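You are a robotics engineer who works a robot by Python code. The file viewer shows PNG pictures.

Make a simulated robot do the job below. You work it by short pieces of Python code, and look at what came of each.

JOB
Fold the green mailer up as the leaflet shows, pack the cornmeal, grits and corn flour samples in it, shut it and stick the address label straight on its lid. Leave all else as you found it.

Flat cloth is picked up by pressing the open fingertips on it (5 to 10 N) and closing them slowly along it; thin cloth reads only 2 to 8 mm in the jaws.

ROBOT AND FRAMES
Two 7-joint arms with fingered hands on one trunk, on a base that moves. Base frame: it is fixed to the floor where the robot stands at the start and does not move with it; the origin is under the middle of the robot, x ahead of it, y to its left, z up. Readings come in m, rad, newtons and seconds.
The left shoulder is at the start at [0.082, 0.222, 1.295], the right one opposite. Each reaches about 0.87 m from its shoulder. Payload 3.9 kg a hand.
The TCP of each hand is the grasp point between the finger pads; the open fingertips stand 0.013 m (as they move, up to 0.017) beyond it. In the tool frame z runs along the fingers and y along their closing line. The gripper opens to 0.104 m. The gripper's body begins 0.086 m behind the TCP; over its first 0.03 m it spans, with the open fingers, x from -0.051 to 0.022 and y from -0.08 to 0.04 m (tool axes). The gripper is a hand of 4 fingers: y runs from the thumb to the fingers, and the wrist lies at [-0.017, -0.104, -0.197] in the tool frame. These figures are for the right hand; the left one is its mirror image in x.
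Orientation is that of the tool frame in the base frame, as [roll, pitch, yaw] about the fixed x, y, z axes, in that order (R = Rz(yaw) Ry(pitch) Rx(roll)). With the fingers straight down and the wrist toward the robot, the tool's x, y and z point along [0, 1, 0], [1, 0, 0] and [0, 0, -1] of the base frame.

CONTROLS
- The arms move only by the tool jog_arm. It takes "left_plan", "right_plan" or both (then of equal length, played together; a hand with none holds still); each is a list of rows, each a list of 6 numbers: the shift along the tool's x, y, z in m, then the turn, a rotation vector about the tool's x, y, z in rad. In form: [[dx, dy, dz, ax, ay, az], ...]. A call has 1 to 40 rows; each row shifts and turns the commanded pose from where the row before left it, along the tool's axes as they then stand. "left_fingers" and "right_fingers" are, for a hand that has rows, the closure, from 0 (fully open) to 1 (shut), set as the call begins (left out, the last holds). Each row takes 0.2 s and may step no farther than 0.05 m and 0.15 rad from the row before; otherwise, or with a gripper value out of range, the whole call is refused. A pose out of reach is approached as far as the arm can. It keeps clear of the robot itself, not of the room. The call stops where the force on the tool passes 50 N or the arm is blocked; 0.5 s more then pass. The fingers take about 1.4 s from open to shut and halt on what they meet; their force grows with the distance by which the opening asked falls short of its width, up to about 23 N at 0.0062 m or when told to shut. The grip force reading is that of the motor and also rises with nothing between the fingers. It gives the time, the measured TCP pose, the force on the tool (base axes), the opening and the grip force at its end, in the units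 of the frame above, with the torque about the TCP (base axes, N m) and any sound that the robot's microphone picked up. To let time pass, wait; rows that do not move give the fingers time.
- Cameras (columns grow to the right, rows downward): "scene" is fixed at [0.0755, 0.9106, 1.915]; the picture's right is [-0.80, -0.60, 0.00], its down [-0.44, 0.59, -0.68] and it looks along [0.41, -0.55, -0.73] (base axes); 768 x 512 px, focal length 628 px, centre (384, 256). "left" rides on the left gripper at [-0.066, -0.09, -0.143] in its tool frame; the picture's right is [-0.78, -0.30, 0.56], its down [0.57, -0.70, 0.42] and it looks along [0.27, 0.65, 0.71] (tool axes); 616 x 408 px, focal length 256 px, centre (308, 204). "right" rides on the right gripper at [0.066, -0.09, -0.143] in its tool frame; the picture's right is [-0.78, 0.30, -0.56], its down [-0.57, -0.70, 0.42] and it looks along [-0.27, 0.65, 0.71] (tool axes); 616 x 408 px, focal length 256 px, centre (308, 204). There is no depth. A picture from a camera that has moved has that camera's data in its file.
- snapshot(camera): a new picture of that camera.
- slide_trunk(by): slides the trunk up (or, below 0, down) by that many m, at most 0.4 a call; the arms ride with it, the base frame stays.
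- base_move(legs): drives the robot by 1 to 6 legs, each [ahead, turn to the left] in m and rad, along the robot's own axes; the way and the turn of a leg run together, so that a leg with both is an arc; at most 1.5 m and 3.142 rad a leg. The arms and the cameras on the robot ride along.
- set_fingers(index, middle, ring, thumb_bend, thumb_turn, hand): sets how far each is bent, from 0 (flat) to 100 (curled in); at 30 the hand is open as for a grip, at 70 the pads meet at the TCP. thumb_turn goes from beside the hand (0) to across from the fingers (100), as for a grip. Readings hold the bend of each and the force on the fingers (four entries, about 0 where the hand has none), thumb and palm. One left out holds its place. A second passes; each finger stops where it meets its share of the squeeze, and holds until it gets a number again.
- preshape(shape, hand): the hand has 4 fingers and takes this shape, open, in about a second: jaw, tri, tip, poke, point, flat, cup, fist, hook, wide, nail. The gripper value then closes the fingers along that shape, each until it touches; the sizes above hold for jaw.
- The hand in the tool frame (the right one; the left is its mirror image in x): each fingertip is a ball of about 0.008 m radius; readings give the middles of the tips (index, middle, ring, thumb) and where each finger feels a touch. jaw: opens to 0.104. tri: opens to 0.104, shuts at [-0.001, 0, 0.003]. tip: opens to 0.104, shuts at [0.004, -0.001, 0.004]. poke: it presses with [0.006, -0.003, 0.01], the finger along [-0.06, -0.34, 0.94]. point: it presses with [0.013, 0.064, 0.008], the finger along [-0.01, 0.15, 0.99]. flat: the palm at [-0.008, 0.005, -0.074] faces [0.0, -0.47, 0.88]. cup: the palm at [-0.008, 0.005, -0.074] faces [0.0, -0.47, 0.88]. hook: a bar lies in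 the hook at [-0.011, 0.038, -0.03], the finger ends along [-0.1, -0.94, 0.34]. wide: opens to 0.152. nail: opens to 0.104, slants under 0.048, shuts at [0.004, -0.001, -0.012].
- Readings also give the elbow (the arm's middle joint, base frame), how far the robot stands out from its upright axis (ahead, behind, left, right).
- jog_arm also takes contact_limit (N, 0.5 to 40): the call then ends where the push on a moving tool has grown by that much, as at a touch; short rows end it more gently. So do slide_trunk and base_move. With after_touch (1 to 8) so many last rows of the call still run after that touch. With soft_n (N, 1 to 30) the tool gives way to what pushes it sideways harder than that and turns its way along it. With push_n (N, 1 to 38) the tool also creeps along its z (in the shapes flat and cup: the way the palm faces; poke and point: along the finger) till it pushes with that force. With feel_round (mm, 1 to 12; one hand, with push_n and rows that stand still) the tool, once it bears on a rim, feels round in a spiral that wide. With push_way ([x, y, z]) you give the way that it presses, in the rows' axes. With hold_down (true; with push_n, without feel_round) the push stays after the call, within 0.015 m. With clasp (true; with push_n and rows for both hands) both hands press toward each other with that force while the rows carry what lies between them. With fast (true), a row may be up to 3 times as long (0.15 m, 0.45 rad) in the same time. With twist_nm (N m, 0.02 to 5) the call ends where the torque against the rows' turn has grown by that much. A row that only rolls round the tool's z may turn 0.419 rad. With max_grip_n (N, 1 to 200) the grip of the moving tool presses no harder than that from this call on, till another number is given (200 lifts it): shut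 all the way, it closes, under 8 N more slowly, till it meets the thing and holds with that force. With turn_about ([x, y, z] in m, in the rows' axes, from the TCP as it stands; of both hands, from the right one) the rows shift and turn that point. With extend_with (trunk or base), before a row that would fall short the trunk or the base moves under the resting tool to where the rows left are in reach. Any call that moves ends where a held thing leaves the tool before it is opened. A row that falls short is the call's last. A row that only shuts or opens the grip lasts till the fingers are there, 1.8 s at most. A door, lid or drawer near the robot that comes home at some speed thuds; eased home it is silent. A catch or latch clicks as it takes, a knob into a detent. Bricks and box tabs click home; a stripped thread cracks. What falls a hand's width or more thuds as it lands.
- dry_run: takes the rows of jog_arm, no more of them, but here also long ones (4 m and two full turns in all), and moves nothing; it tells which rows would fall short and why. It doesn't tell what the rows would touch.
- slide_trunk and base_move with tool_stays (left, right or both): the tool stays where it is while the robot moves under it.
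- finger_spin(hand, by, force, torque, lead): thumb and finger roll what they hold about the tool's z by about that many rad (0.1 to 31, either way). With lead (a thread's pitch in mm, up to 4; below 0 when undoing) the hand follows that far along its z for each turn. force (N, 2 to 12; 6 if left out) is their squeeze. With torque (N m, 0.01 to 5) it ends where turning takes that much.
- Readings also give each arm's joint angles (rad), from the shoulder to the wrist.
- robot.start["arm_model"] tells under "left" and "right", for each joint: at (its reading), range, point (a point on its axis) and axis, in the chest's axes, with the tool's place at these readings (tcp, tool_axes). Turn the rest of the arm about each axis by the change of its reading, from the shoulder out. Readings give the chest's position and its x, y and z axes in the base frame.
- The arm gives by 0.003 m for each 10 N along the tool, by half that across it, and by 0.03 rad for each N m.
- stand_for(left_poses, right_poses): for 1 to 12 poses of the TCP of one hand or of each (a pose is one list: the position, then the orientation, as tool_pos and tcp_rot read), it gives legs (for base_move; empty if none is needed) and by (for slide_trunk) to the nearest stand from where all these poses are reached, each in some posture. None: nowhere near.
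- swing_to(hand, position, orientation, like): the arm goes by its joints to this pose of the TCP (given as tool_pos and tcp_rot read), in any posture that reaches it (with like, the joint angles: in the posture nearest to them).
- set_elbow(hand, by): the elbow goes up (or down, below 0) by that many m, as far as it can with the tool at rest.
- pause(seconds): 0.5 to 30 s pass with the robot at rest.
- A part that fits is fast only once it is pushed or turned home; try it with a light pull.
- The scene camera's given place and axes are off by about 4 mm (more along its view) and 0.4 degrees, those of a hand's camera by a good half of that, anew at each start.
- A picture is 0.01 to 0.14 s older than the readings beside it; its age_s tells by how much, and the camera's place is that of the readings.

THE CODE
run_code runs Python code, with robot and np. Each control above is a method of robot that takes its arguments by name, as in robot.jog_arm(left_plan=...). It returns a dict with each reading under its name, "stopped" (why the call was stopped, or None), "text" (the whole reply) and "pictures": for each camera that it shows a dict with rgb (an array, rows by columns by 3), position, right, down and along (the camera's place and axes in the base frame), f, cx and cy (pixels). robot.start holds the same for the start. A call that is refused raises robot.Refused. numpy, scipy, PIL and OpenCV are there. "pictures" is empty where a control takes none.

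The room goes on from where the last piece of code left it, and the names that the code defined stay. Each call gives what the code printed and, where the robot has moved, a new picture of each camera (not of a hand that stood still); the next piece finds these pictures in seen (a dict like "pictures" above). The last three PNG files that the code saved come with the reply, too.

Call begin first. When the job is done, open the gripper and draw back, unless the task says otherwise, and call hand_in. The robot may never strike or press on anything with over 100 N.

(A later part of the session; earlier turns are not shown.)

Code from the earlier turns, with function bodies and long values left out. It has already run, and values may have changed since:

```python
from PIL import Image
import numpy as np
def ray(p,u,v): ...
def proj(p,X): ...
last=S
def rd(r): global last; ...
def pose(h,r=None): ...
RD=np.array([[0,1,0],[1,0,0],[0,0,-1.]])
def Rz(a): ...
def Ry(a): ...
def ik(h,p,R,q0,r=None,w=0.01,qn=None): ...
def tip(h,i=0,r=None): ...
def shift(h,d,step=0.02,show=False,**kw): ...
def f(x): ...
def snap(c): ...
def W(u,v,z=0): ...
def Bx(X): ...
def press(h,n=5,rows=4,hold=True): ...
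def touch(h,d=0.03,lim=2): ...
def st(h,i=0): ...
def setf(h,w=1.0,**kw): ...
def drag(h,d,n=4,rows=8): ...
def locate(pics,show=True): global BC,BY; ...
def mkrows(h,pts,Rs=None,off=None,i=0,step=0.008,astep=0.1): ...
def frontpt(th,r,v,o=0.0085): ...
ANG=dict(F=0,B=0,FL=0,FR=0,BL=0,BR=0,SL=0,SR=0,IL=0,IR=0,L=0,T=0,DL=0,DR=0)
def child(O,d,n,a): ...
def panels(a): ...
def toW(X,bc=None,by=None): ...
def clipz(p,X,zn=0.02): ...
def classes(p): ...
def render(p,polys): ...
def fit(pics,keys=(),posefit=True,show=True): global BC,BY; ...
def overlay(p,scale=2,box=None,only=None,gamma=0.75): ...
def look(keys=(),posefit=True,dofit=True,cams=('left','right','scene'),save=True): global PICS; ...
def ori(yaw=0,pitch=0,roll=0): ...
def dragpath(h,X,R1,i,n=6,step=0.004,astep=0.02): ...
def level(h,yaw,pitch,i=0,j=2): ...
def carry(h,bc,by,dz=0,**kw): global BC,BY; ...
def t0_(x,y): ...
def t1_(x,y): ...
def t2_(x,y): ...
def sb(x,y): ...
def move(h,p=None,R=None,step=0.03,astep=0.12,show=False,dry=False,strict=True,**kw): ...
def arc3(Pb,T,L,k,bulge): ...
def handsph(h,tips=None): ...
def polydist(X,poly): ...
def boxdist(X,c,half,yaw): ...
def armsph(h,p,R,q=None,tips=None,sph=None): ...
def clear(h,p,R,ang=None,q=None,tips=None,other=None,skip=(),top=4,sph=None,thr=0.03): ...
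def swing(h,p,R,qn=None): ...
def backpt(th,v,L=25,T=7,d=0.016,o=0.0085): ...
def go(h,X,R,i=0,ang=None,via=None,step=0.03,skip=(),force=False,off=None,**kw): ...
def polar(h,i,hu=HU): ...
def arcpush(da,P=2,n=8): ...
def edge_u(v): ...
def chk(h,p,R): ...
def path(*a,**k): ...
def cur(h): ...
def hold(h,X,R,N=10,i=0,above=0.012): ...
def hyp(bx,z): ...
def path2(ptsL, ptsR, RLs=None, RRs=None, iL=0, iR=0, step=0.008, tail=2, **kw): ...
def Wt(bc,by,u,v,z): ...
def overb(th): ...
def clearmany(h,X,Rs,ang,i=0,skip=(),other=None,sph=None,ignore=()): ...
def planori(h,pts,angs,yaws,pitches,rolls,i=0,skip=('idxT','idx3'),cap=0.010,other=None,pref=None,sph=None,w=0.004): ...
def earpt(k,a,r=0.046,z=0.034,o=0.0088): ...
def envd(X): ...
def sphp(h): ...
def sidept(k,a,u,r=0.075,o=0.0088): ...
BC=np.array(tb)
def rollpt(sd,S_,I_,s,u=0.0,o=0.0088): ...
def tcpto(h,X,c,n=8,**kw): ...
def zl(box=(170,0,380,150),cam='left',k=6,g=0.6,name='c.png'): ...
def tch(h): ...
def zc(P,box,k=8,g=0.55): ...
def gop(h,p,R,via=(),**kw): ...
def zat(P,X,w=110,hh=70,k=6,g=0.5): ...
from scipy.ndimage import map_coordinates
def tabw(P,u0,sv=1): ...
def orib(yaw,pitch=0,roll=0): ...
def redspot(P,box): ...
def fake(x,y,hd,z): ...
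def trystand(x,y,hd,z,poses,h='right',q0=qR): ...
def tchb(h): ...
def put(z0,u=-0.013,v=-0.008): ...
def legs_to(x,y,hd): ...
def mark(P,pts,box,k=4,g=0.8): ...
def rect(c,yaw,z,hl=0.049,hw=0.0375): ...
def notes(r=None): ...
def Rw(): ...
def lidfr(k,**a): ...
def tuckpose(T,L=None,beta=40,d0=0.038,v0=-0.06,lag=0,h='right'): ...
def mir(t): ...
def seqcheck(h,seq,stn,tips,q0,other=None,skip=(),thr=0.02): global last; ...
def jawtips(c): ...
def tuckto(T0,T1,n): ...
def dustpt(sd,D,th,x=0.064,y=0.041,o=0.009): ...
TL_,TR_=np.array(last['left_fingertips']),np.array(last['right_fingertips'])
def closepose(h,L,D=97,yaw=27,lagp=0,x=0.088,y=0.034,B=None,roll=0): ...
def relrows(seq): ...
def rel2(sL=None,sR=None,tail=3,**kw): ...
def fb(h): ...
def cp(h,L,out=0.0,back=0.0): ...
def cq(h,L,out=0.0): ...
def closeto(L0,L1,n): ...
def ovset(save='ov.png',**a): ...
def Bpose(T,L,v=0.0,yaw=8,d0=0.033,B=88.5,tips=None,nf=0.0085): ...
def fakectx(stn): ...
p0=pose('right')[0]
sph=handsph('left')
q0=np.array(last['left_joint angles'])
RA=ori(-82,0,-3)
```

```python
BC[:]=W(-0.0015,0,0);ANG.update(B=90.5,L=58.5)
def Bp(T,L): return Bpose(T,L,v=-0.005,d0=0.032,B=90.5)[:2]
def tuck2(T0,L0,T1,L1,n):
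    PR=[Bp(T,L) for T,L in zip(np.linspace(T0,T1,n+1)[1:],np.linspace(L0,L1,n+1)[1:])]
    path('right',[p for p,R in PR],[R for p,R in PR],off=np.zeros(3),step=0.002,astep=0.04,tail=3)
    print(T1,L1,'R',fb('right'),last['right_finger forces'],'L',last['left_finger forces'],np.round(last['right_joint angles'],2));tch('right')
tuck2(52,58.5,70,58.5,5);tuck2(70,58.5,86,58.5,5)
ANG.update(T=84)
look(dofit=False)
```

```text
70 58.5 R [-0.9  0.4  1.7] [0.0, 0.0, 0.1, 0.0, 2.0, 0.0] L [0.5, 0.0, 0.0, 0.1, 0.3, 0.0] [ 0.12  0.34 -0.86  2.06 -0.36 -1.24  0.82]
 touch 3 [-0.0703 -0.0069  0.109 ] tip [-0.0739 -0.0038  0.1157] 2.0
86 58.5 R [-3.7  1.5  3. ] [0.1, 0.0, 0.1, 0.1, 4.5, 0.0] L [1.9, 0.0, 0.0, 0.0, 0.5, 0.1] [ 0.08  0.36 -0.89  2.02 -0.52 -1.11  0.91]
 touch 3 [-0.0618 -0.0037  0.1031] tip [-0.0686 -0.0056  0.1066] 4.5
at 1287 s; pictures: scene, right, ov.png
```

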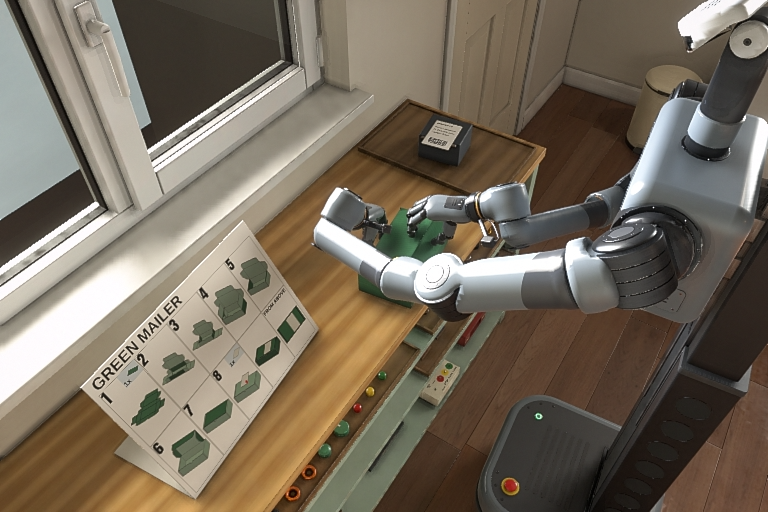

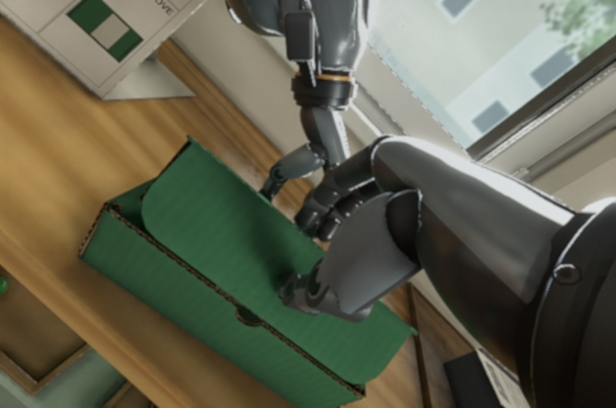

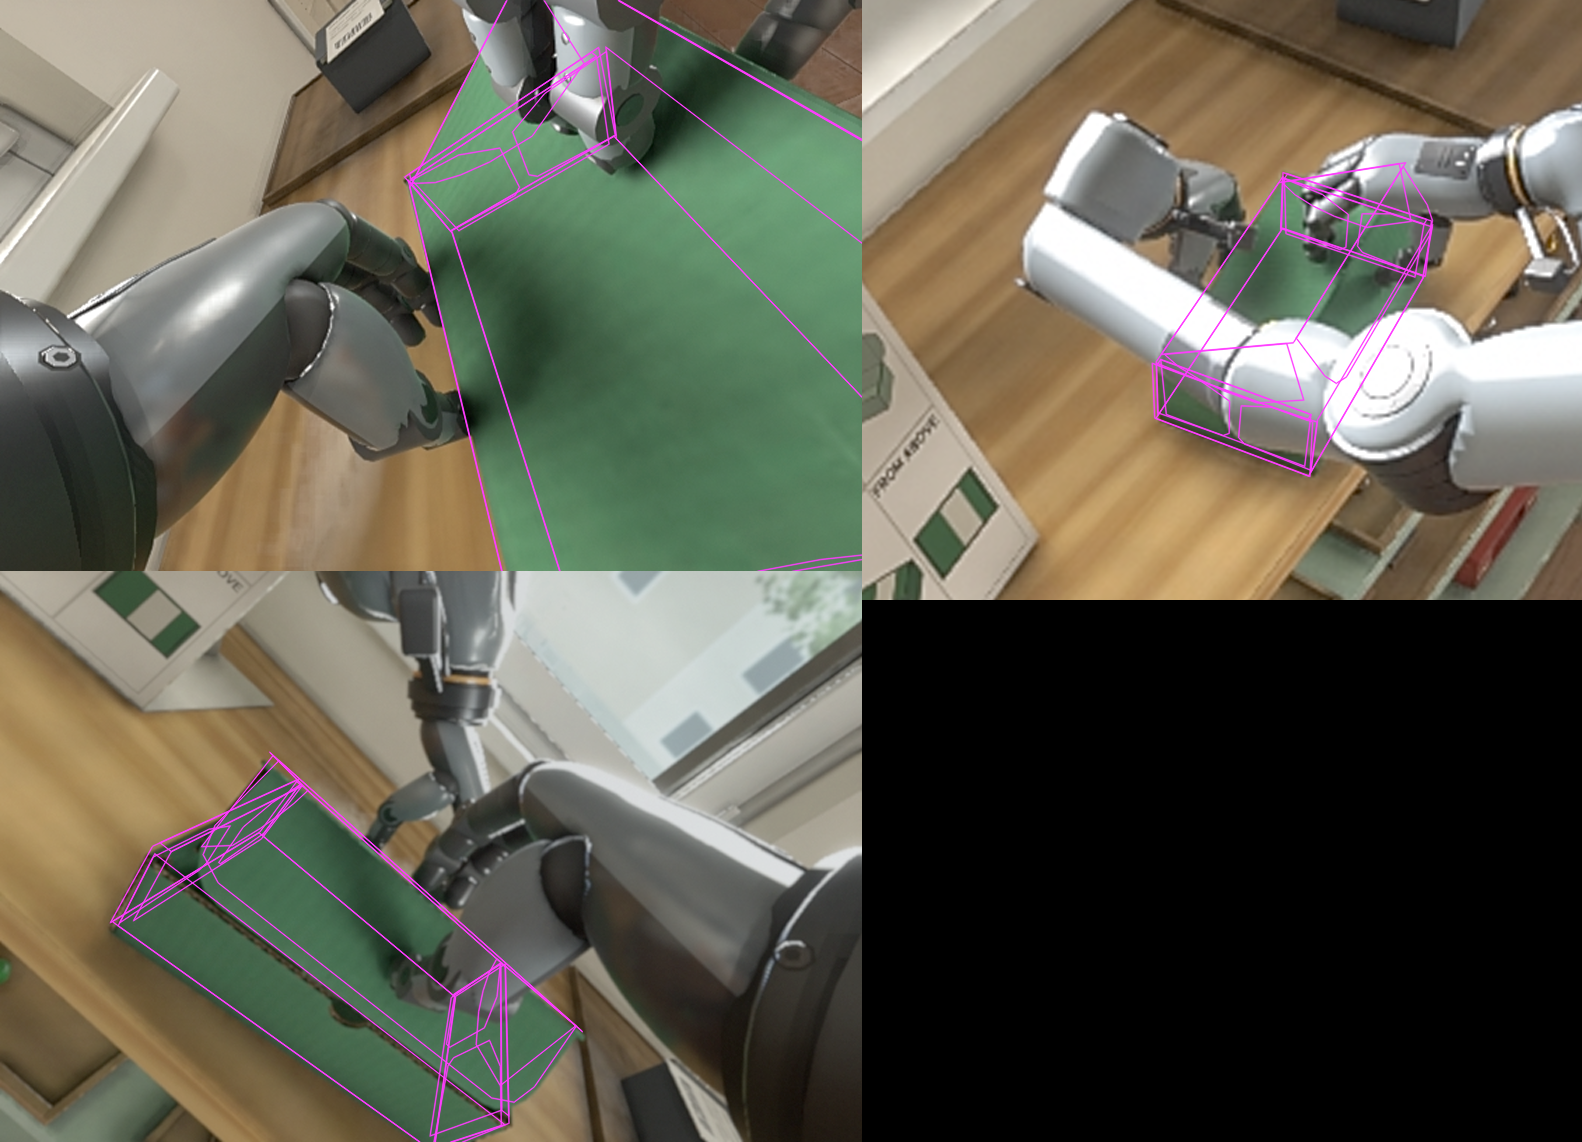

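```python
Image.fromarray(zc(PICS['right'],(70,120,430,408),4,0.6)).save('c.png')
```

```text
at 1287 s; pictures: c.png
```

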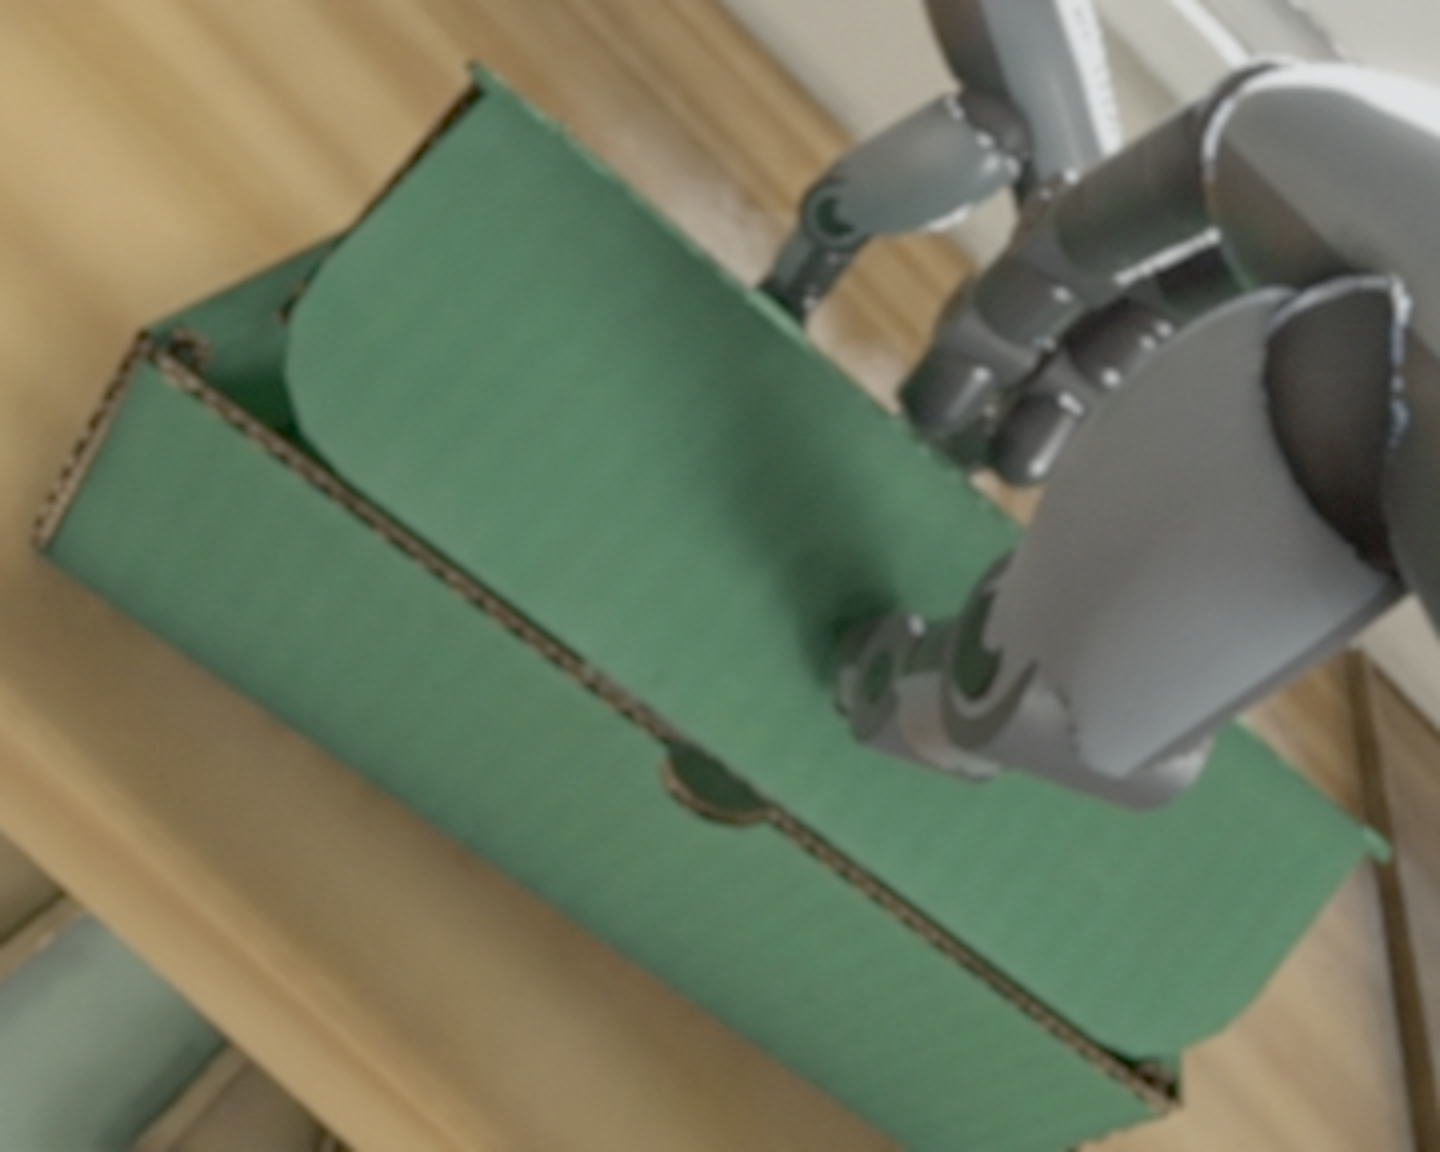

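```python
P=PICS['right']
def rayuz(P,px,v=None):
    o,dv=ray(P,px[0]-.5,px[1]-.5);o=Bx(o);dv=Rw().T@dv
    return o,dv
def onv(P,px,v):
    o,dv=rayuz(P,px);t=(v-o[1])/dv[1];return np.round(o+t*dv,4)
print('cam',np.round(Bx(P['position']),4))
print('lid corners',onv(P,(188.75,136.25),0.105),onv(P,(417.5,334.5),-0.105))
def ang_uz(P,px):
    o,dv=rayuz(P,px);return round(np.degrees(np.arctan2(dv[2],dv[0])),2)
print('crease',[ang_uz(P,a) for a in ((188.75,136.25),(417.5,334.5))])
print('tuck edge',[ang_uz(P,a) for a in ((170,252.5),(250,310),(342.5,380))])
print('wall top',[ang_uz(P,a) for a in ((120,217.5),(345,385))],'wall foot',[ang_uz(P,a) for a in ((85,260),(295,406))])
o=Bx(P['position'])
def mang(X): return round(np.degrees(np.arctan2(X[2]-o[2],X[0]-o[0])),2)
for L in (58.5,60,61.5):
  for T in (80,84,88):
    O,d,n,e=lidfr('T',L=L,T=T);th=Bx(tip('right',3))
    print(L,T,'crease',mang(O),np.round(O[[0,2]],4),'edge',mang(O+d*0.055),mang(O+d*0.058),np.round((O+d*0.057)[[0,2]],4),'thumb off',round(-(th-O)@n,4),round((th-O)@d,4))
O,d,n,e=lidfr('F');print('F',mang(O+d*0.0635),mang(O+[-.001,0,-.001]),np.round(O+d*0.0635,4))
```

```text
cam [-0.1899  0.0518  0.212 ]
lid corners [-0.0427  0.105   0.1221] [-0.0481 -0.105   0.128 ]
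crease [np.float64(-31.41), np.float64(-30.64)]
tuck edge [np.float64(-51.04), np.float64(-50.42), np.float64(-50.16)]
wall top [np.float64(-51.5), np.float64(-50.66)] wall foot [np.float64(-59.98), np.float64(-59.5)]
58.5 80 crease -29.84 [-0.0432  0.1279] edge -48.63 -49.65 [-0.0806  0.0849] thumb off 0.0052 0.0327
58.5 84 crease -29.84 [-0.0432  0.1279] edge -48.42 -49.4 [-0.0775  0.0824] thumb off 0.0075 0.0323
58.5 88 crease -29.84 [-0.0432  0.1279] edge -48.13 -49.07 [-0.0742  0.0801] thumb off 0.0097 0.0317
60 80 crease -30.94 [-0.0448  0.1251] edge -49.61 -50.6 [-0.0811  0.0811] thumb off 0.0066 0.0293
60 84 crease -30.94 [-0.0448  0.1251] edge -49.34 -50.3 [-0.0779  0.0786] thumb off 0.0086 0.0288
60 88 crease -30.94 [-0.0448  0.1251] edge -49.01 -49.92 [-0.0746  0.0765] thumb off 0.0106 0.0281
61.5 80 crease -32.05 [-0.0464  0.1222] edge -50.53 -51.5 [-0.0815  0.0773] thumb off 0.0079 0.0259
61.5 84 crease -32.05 [-0.0464  0.1222] edge -50.22 -51.15 [-0.0783  0.0749] thumb off 0.0097 0.0253
61.5 88 crease -32.05 [-0.0464  0.1222] edge -49.84 -50.73 [-0.0749  0.0728] thumb off 0.0114 0.0246
F -50.4 -59.59 [-0.0678  0.      0.0644]
at 1287 s; pictures: none, as the robot has not moved
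```

```python
def Bp(T,L): return Bpose(T,L,v=-0.005,d0=0.0295,B=90.5,nf=0.010)[:2]
tuck2(84,60,96,59.3,4);tuck2(96,59.3,103,59,3)
def tuckstate(name='c.png'):
    P=snap('right');PICS['right']=P;o=Bx(P['position'])
    # brightness profile over the elevation angle, averaged along v
    angs=np.arange(-62,-24,0.1);prof=[]
    for a in angs:
        r=0.17;X=[W(o[0]+r*np.cos(np.radians(a)),v,o[2]+r*np.sin(np.radians(a))) for v in np.linspace(0.04,0.065,12)]
        uv=proj(P,np.array(X));prof.append([map_coordinates(P['rgb'][...,c].astype(float),[uv[:,1],uv[:,0]],order=1).mean() for c in range(3)])
    Image.fromarray(zc(P,(70,120,430,408),4,0.6)).save(name)
    return o,angs,np.array(prof)
o,angs,prof=tuckstate();print(np.round(o,4))
```

```text
96 59.3 R [-4.6  1.   2.8] [0.0, 0.0, 0.0, 0.0, 5.0, 0.1] L [3.0, 0.1, 0.1, 0.0, 0.3, 0.1] [ 0.07  0.37 -0.88  2.   -0.55 -1.06  0.94]
 touch 3 [-0.0587 -0.0055  0.0998] tip [-0.0647 -0.0054  0.1025] 5.0
103 59 R [-5.6  1.6  2.8] [0.0, 0.0, 0.0, 0.0, 5.7, 0.1] L [3.5, 0.1, 0.1, 0.0, 0.8, 0.1] [ 0.07  0.37 -0.88  1.98 -0.55 -1.05  0.94]
 touch 3 [-0.0536 -0.006   0.0997] tip [-0.0598 -0.0056  0.1009] 5.7
[-0.186   0.0482  0.2042]
at 1290 s; pictures: scene, right, c.png
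```

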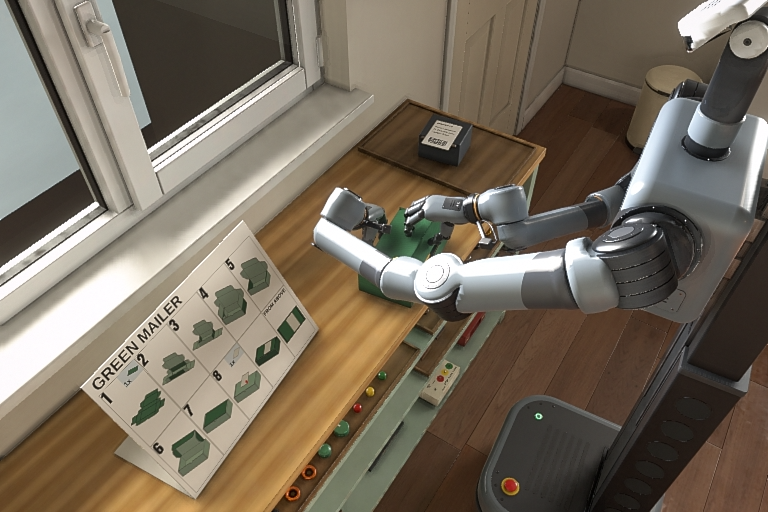

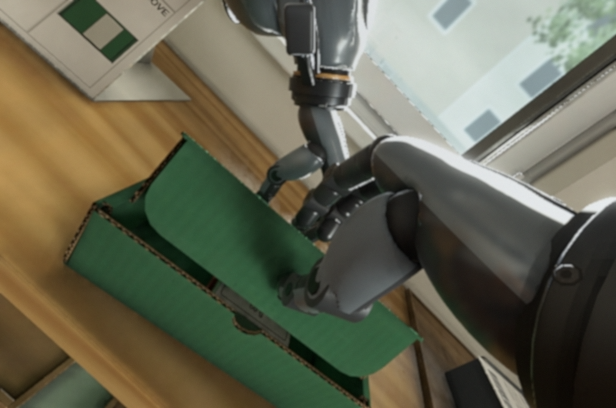

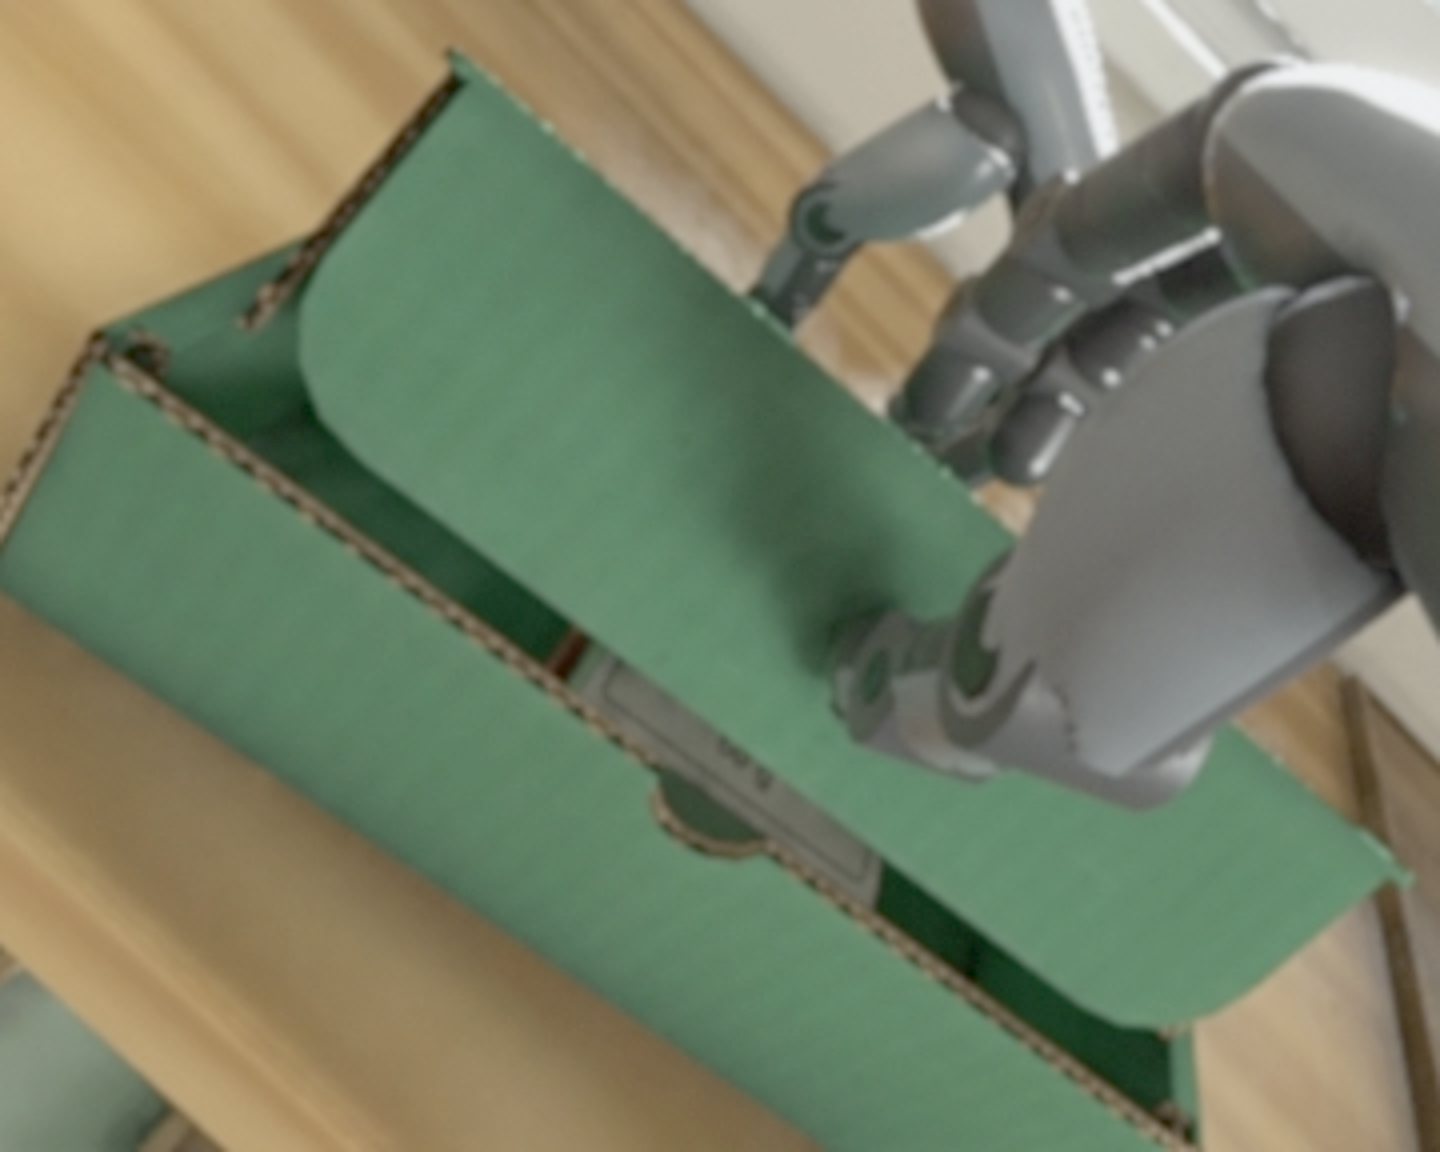

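```python
P=PICS['right'];px=lambda a,b:(70+a/4,120+b/4)
def est(P,crease,edge,wall):
    o=Bx(P['position'])
    ac=np.mean([ang_uz(P,px(*a)) for a in crease]);ae=np.mean([ang_uz(P,px(*a)) for a in edge]);aw=np.mean([ang_uz(P,px(*a)) for a in wall])
    m=lambda X:np.degrees(np.arctan2(X[2]-o[2],X[0]-o[0]))
    from scipy.optimize import brentq
    L=brentq(lambda L:m(lidfr('T',L=L)[0])-ac,40,88)
    def g(T):
        O,d,n,e=lidfr('T',L=L,T=T);return m(O+d*0.058)-ae
    T=brentq(g,75,125);O,d,n,e=lidfr('T',L=L,T=T)
    print('L %.1f T %.1f edge'%(L,T),np.round((O+d*0.058)[[0,2]],4),'wall top u',round(o[0]+(0.0645-o[2])/np.tan(np.radians(aw)),4),'thumb off',round(-(Bx(tip('right',3))-O)@n,4))
    return L,T
est(P,[(452,50),(1410,880)],[(400,492),(750,765),(1080,1008)],[(200,430),(500,645),(1100,1085)])
```

```text
L 59.6 T 101.7 edge [-0.0625  0.0707] wall top u -0.0688 thumb off 0.0068
at 1290 s; pictures: none, as the robot has not moved
```

```python
rel2(None,[Bp(103,L) for L in np.linspace(59,64.5,8)]);print(fb('right'),last['right_finger forces'],last['left_finger forces']);tch('right')
tuckstate('a.png')
if fb('right')[2]<6:
    rel2(None,[Bp(103-(L-64.5)*0.6,L) for L in np.linspace(64.5,69.5,8)]);print(fb('right'),last['right_finger forces'],last['left_finger forces']);tch('right')
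    tuckstate('c.png')
```

```text
[-3.8 -0.2  2.7] [0.0, 0.0, 0.0, 0.0, 4.2, 0.0] [3.2, 0.0, 0.0, 0.0, 0.5, 0.0]
 touch 3 [-0.0544 -0.0047  0.0895] tip [-0.0612 -0.0054  0.0904] 4.2
[-3.  -0.2  2.1] [0.1, 0.0, 0.0, 0.1, 3.5, 0.1] [3.4, 0.0, 0.0, 0.0, 0.0, 0.0]
 touch 3 [-0.0589 -0.0072  0.0766] tip [-0.0654 -0.0064  0.0779] 3.5
at 1295 s; pictures: scene, right, a.png, c.png
```

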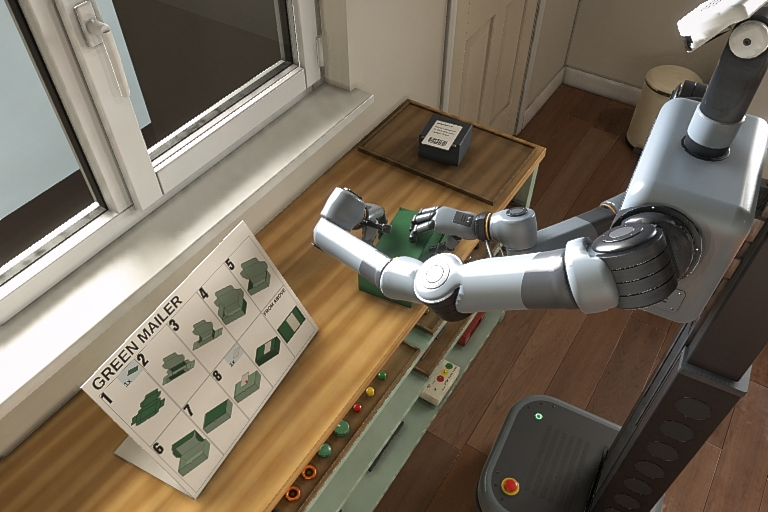

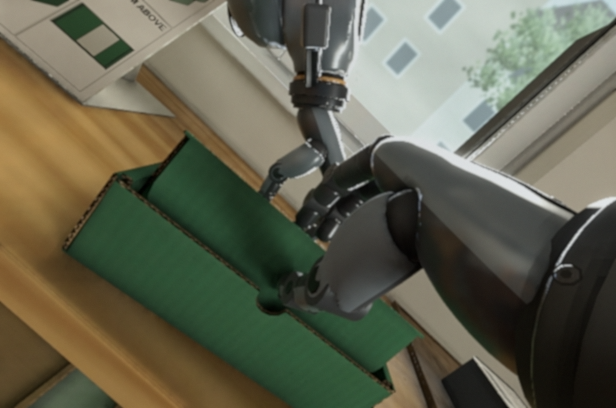

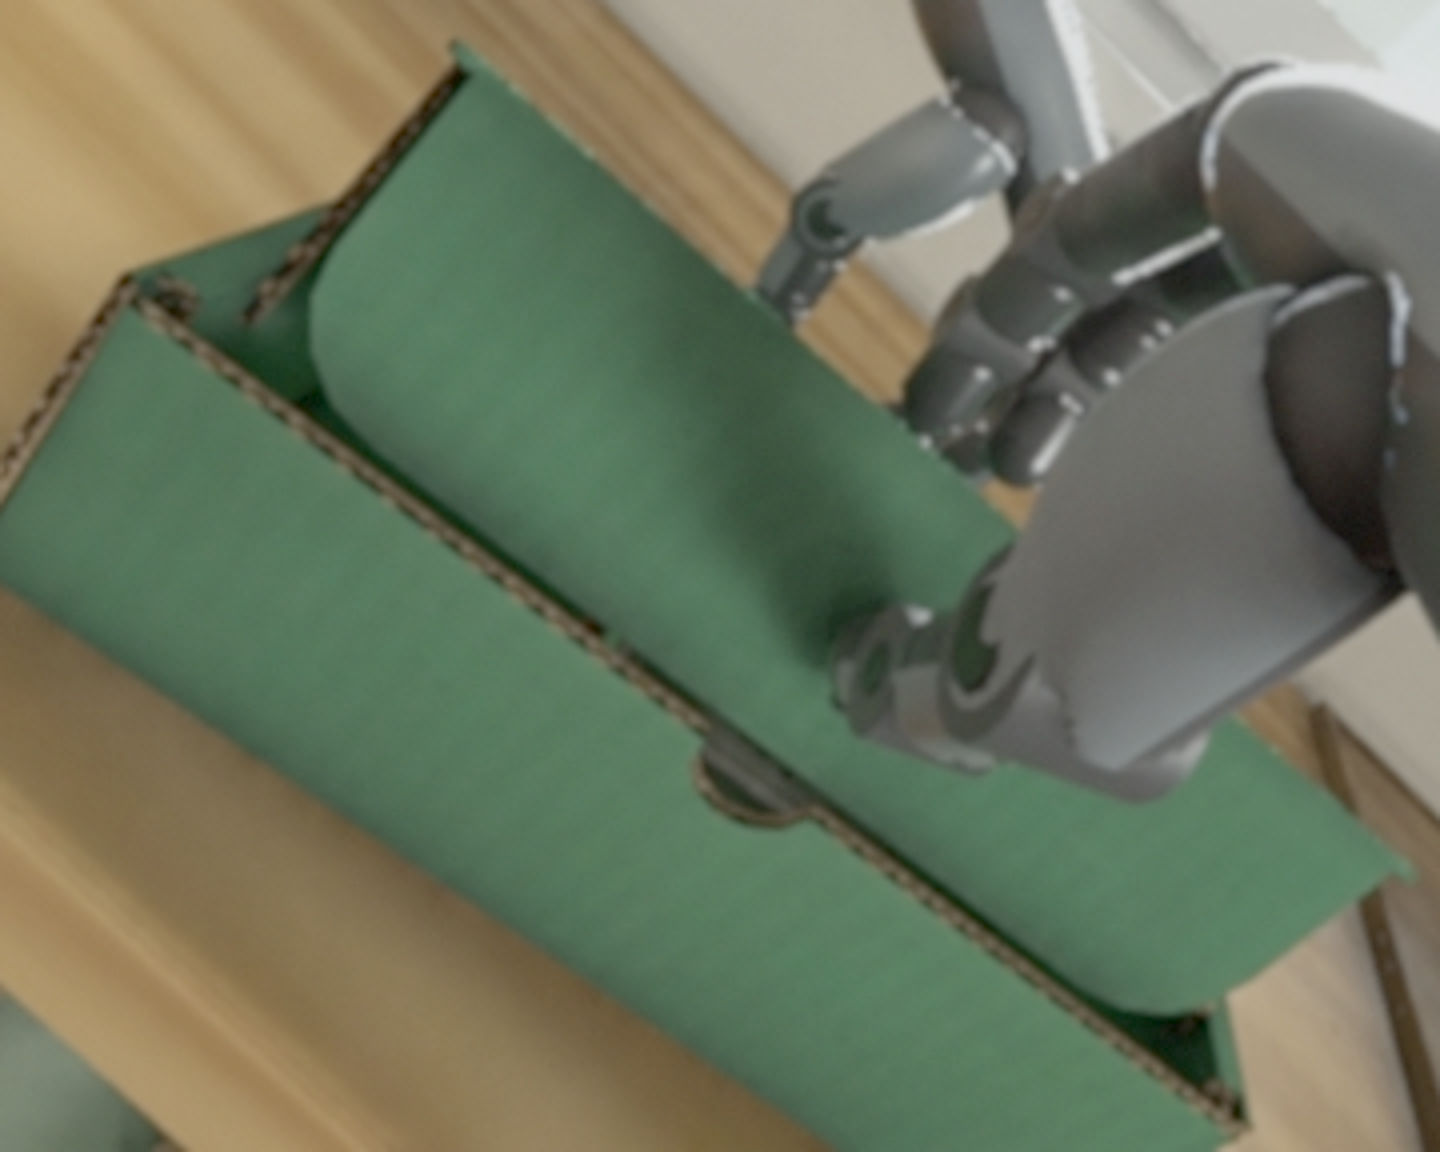

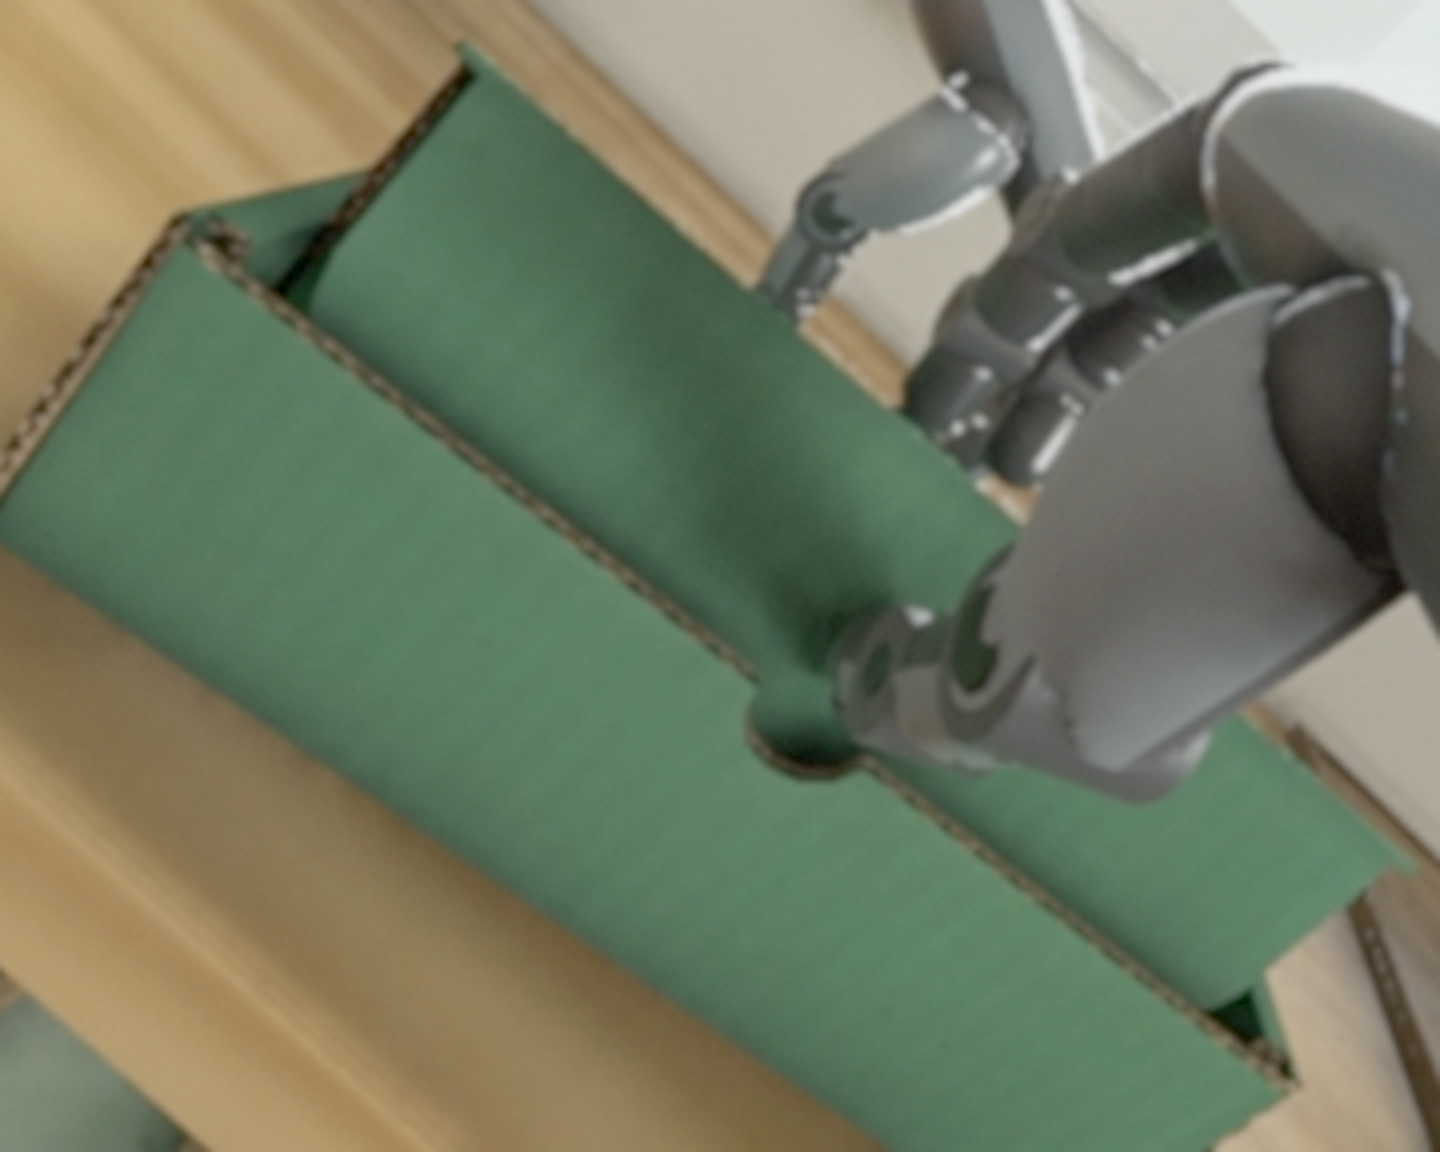

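```python
def Fp(L,pt,x=0.105,nf=0.0085):
    O,d,n,e=lidfr('L',L=L);R=Ry(pt)@Rz(8)@RD
    X=O+d*x-n*nf+e*0.009
    return W(*(X-R@TR_[0])),Rw()@R
print('now',np.round(Bx(tip('right',0)),4),'target',np.round(Bx(Fp(70.5,-36,0.101)[0]+Fp(70.5,-36)[1]@TR_[0]),4))
PR=[Fp(70+0.5*s,-35+20*s,0.101+0.004*s) for s in np.linspace(0.1,1,10)]
path('right',[p for p,R in PR],[R for p,R in PR],off=np.zeros(3),step=0.003,astep=0.04,tail=3);print(fb('right'),last['right_finger forces'],last['left_finger forces']);tch('right')
rel2(None,[Fp(70.5+11*s,-15+9*s,0.105+0.002*s) for s in np.linspace(0,1,12)]);print(fb('right'),last['right_finger forces'],last['left_finger forces']);tch('right')
ANG.update(L=81,T=95)
look(dofit=False)
```

```text
now [-0.0234  0.009   0.1039] target [-0.0288  0.009   0.1044]
STOP stopped in row 5 (left hand): the held thing left the tool; the commanded pose is now the measured one
   >> stopped in row 5 (left hand): the held thing left the tool; the commanded pose is now the measured one
[ 0.4 -0.1  0. ] [0.2, 0.1, 0.0, 0.1, 0.0, 0.0] [0.9, 0.0, 0.0, 0.0, 0.0, 0.1]
[-0.8 -0.2  2.5] [1.3, 0.0, 0.0, 0.1, 0.1, 0.0] [0.6, 0.0, 0.0, 0.0, 0.0, 0.1]
 touch 0 [-0.0265  0.014   0.0765] tip [-0.0301  0.0097  0.0858] 1.3
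at 1299 s; pictures: scene, right, ov.png
```

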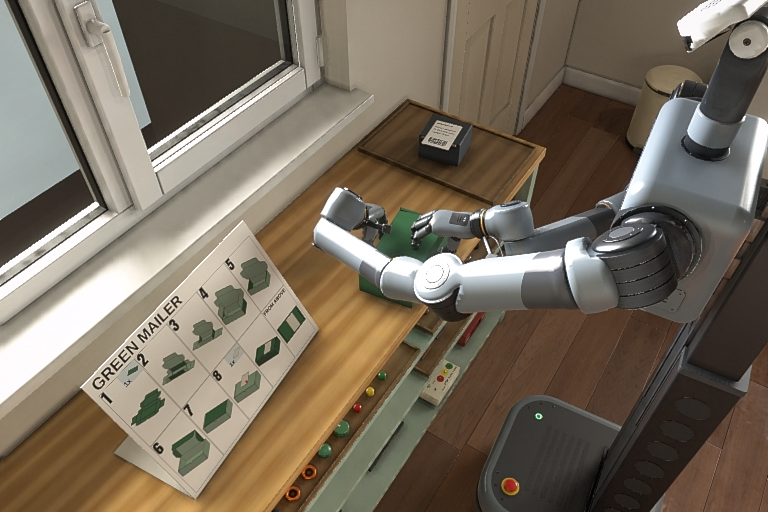

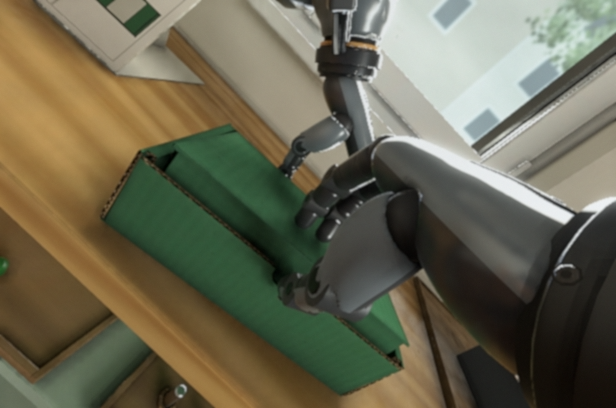

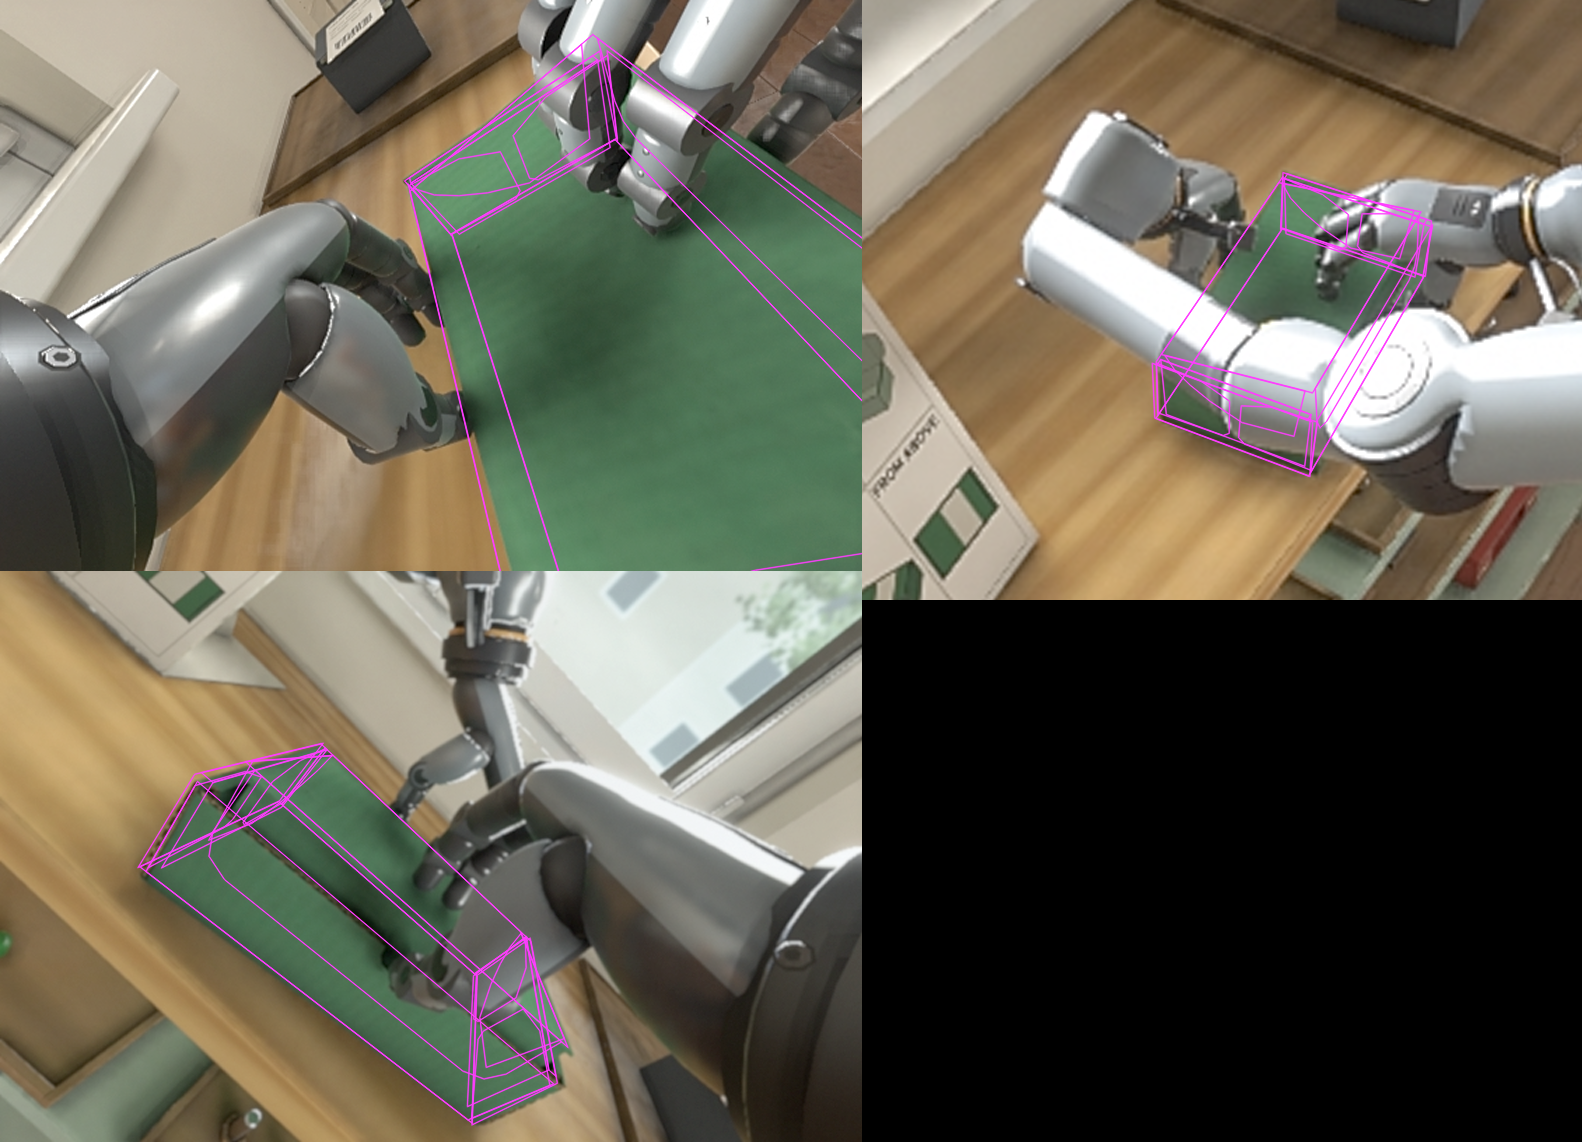

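```python
PR=[Fp(81,pt,x) for pt,x in ((-14,0.099),(-8,0.103),(-3,0.106))]
path('right',[p for p,R in PR],[R for p,R in PR],off=np.zeros(3),step=0.003,astep=0.04,tail=3);print(fb('right'),last['right_finger forces']);tch('right');print('thumb',np.round(Bx(tip('right',3)),4))
for k in range(12):
    shift('right',[0,0,-0.002],step=0.001);notes();rd(robot.pause(seconds=0.5))
    print(k,np.round(Bx(tip('right',0)),4),fb('right'),last['right_finger forces'])
    if fb('right')[2]>7 or Bx(tip('right',0))[2]<0.0695: break
ANG.update(L=90,T=90)
look(dofit=False)
```

```text
[ 0.3 -0.2  0.1] [0.0, 0.0, 0.1, 0.0, 0.0, 0.1]
thumb [-0.0891 -0.0088  0.0856]
0 [-0.0401  0.0056  0.0874] [0.2 0.  2. ] [2.4, 0.0, 0.0, 0.1, 0.0, 0.0]
1 [-0.0415  0.0064  0.084 ] [0.3 0.5 0.9] [1.2, 0.0, 0.0, 0.0, 0.1, 0.0]
2 [-0.0415  0.0072  0.0819] [-0.6 -0.3  1.9] [1.7, 0.1, 0.0, 0.0, 0.0, 0.0]
3 [-0.0416  0.0079  0.0793] [-0.5  0.3  2.1] [1.8, 0.0, 0.0, 0.1, 0.0, 0.0]
4 [-0.0405  0.0064  0.0778] [-0.1 -0.   1.7] [1.8, 0.0, 0.0, 0.0, 0.0, 0.0]
5 [-0.0403  0.0069  0.0772] [-0.4  0.   2. ] [1.7, 0.1, 0.0, 0.0, 0.0, 0.1]
6 [-0.0415  0.0067  0.0757] [ 0.5 -0.7  2.2] [1.9, 0.0, 0.0, 0.0, 0.0, 0.0]
7 [-0.0418  0.0065  0.0725] [0.6 0.2 1.2] [0.9, 0.1, 0.0, 0.0, 0.0, 0.1]
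8 [-0.043   0.0064  0.0725] [-0.1 -0.1  2.2] [2.7, 0.1, 0.1, 0.1, 0.0, 0.0]
9 [-0.0418  0.0077  0.0701] [-0.8  1.1  5. ] [4.9, 0.0, 0.0, 0.0, 0.0, 0.0]
10 [-0.0415  0.0078  0.0704] [-1.3 -0.8  8.5] [6.9, 2.0, 0.0, 0.0, 0.1, 0.0]
at 1316 s; pictures: scene, right, ov.png
```

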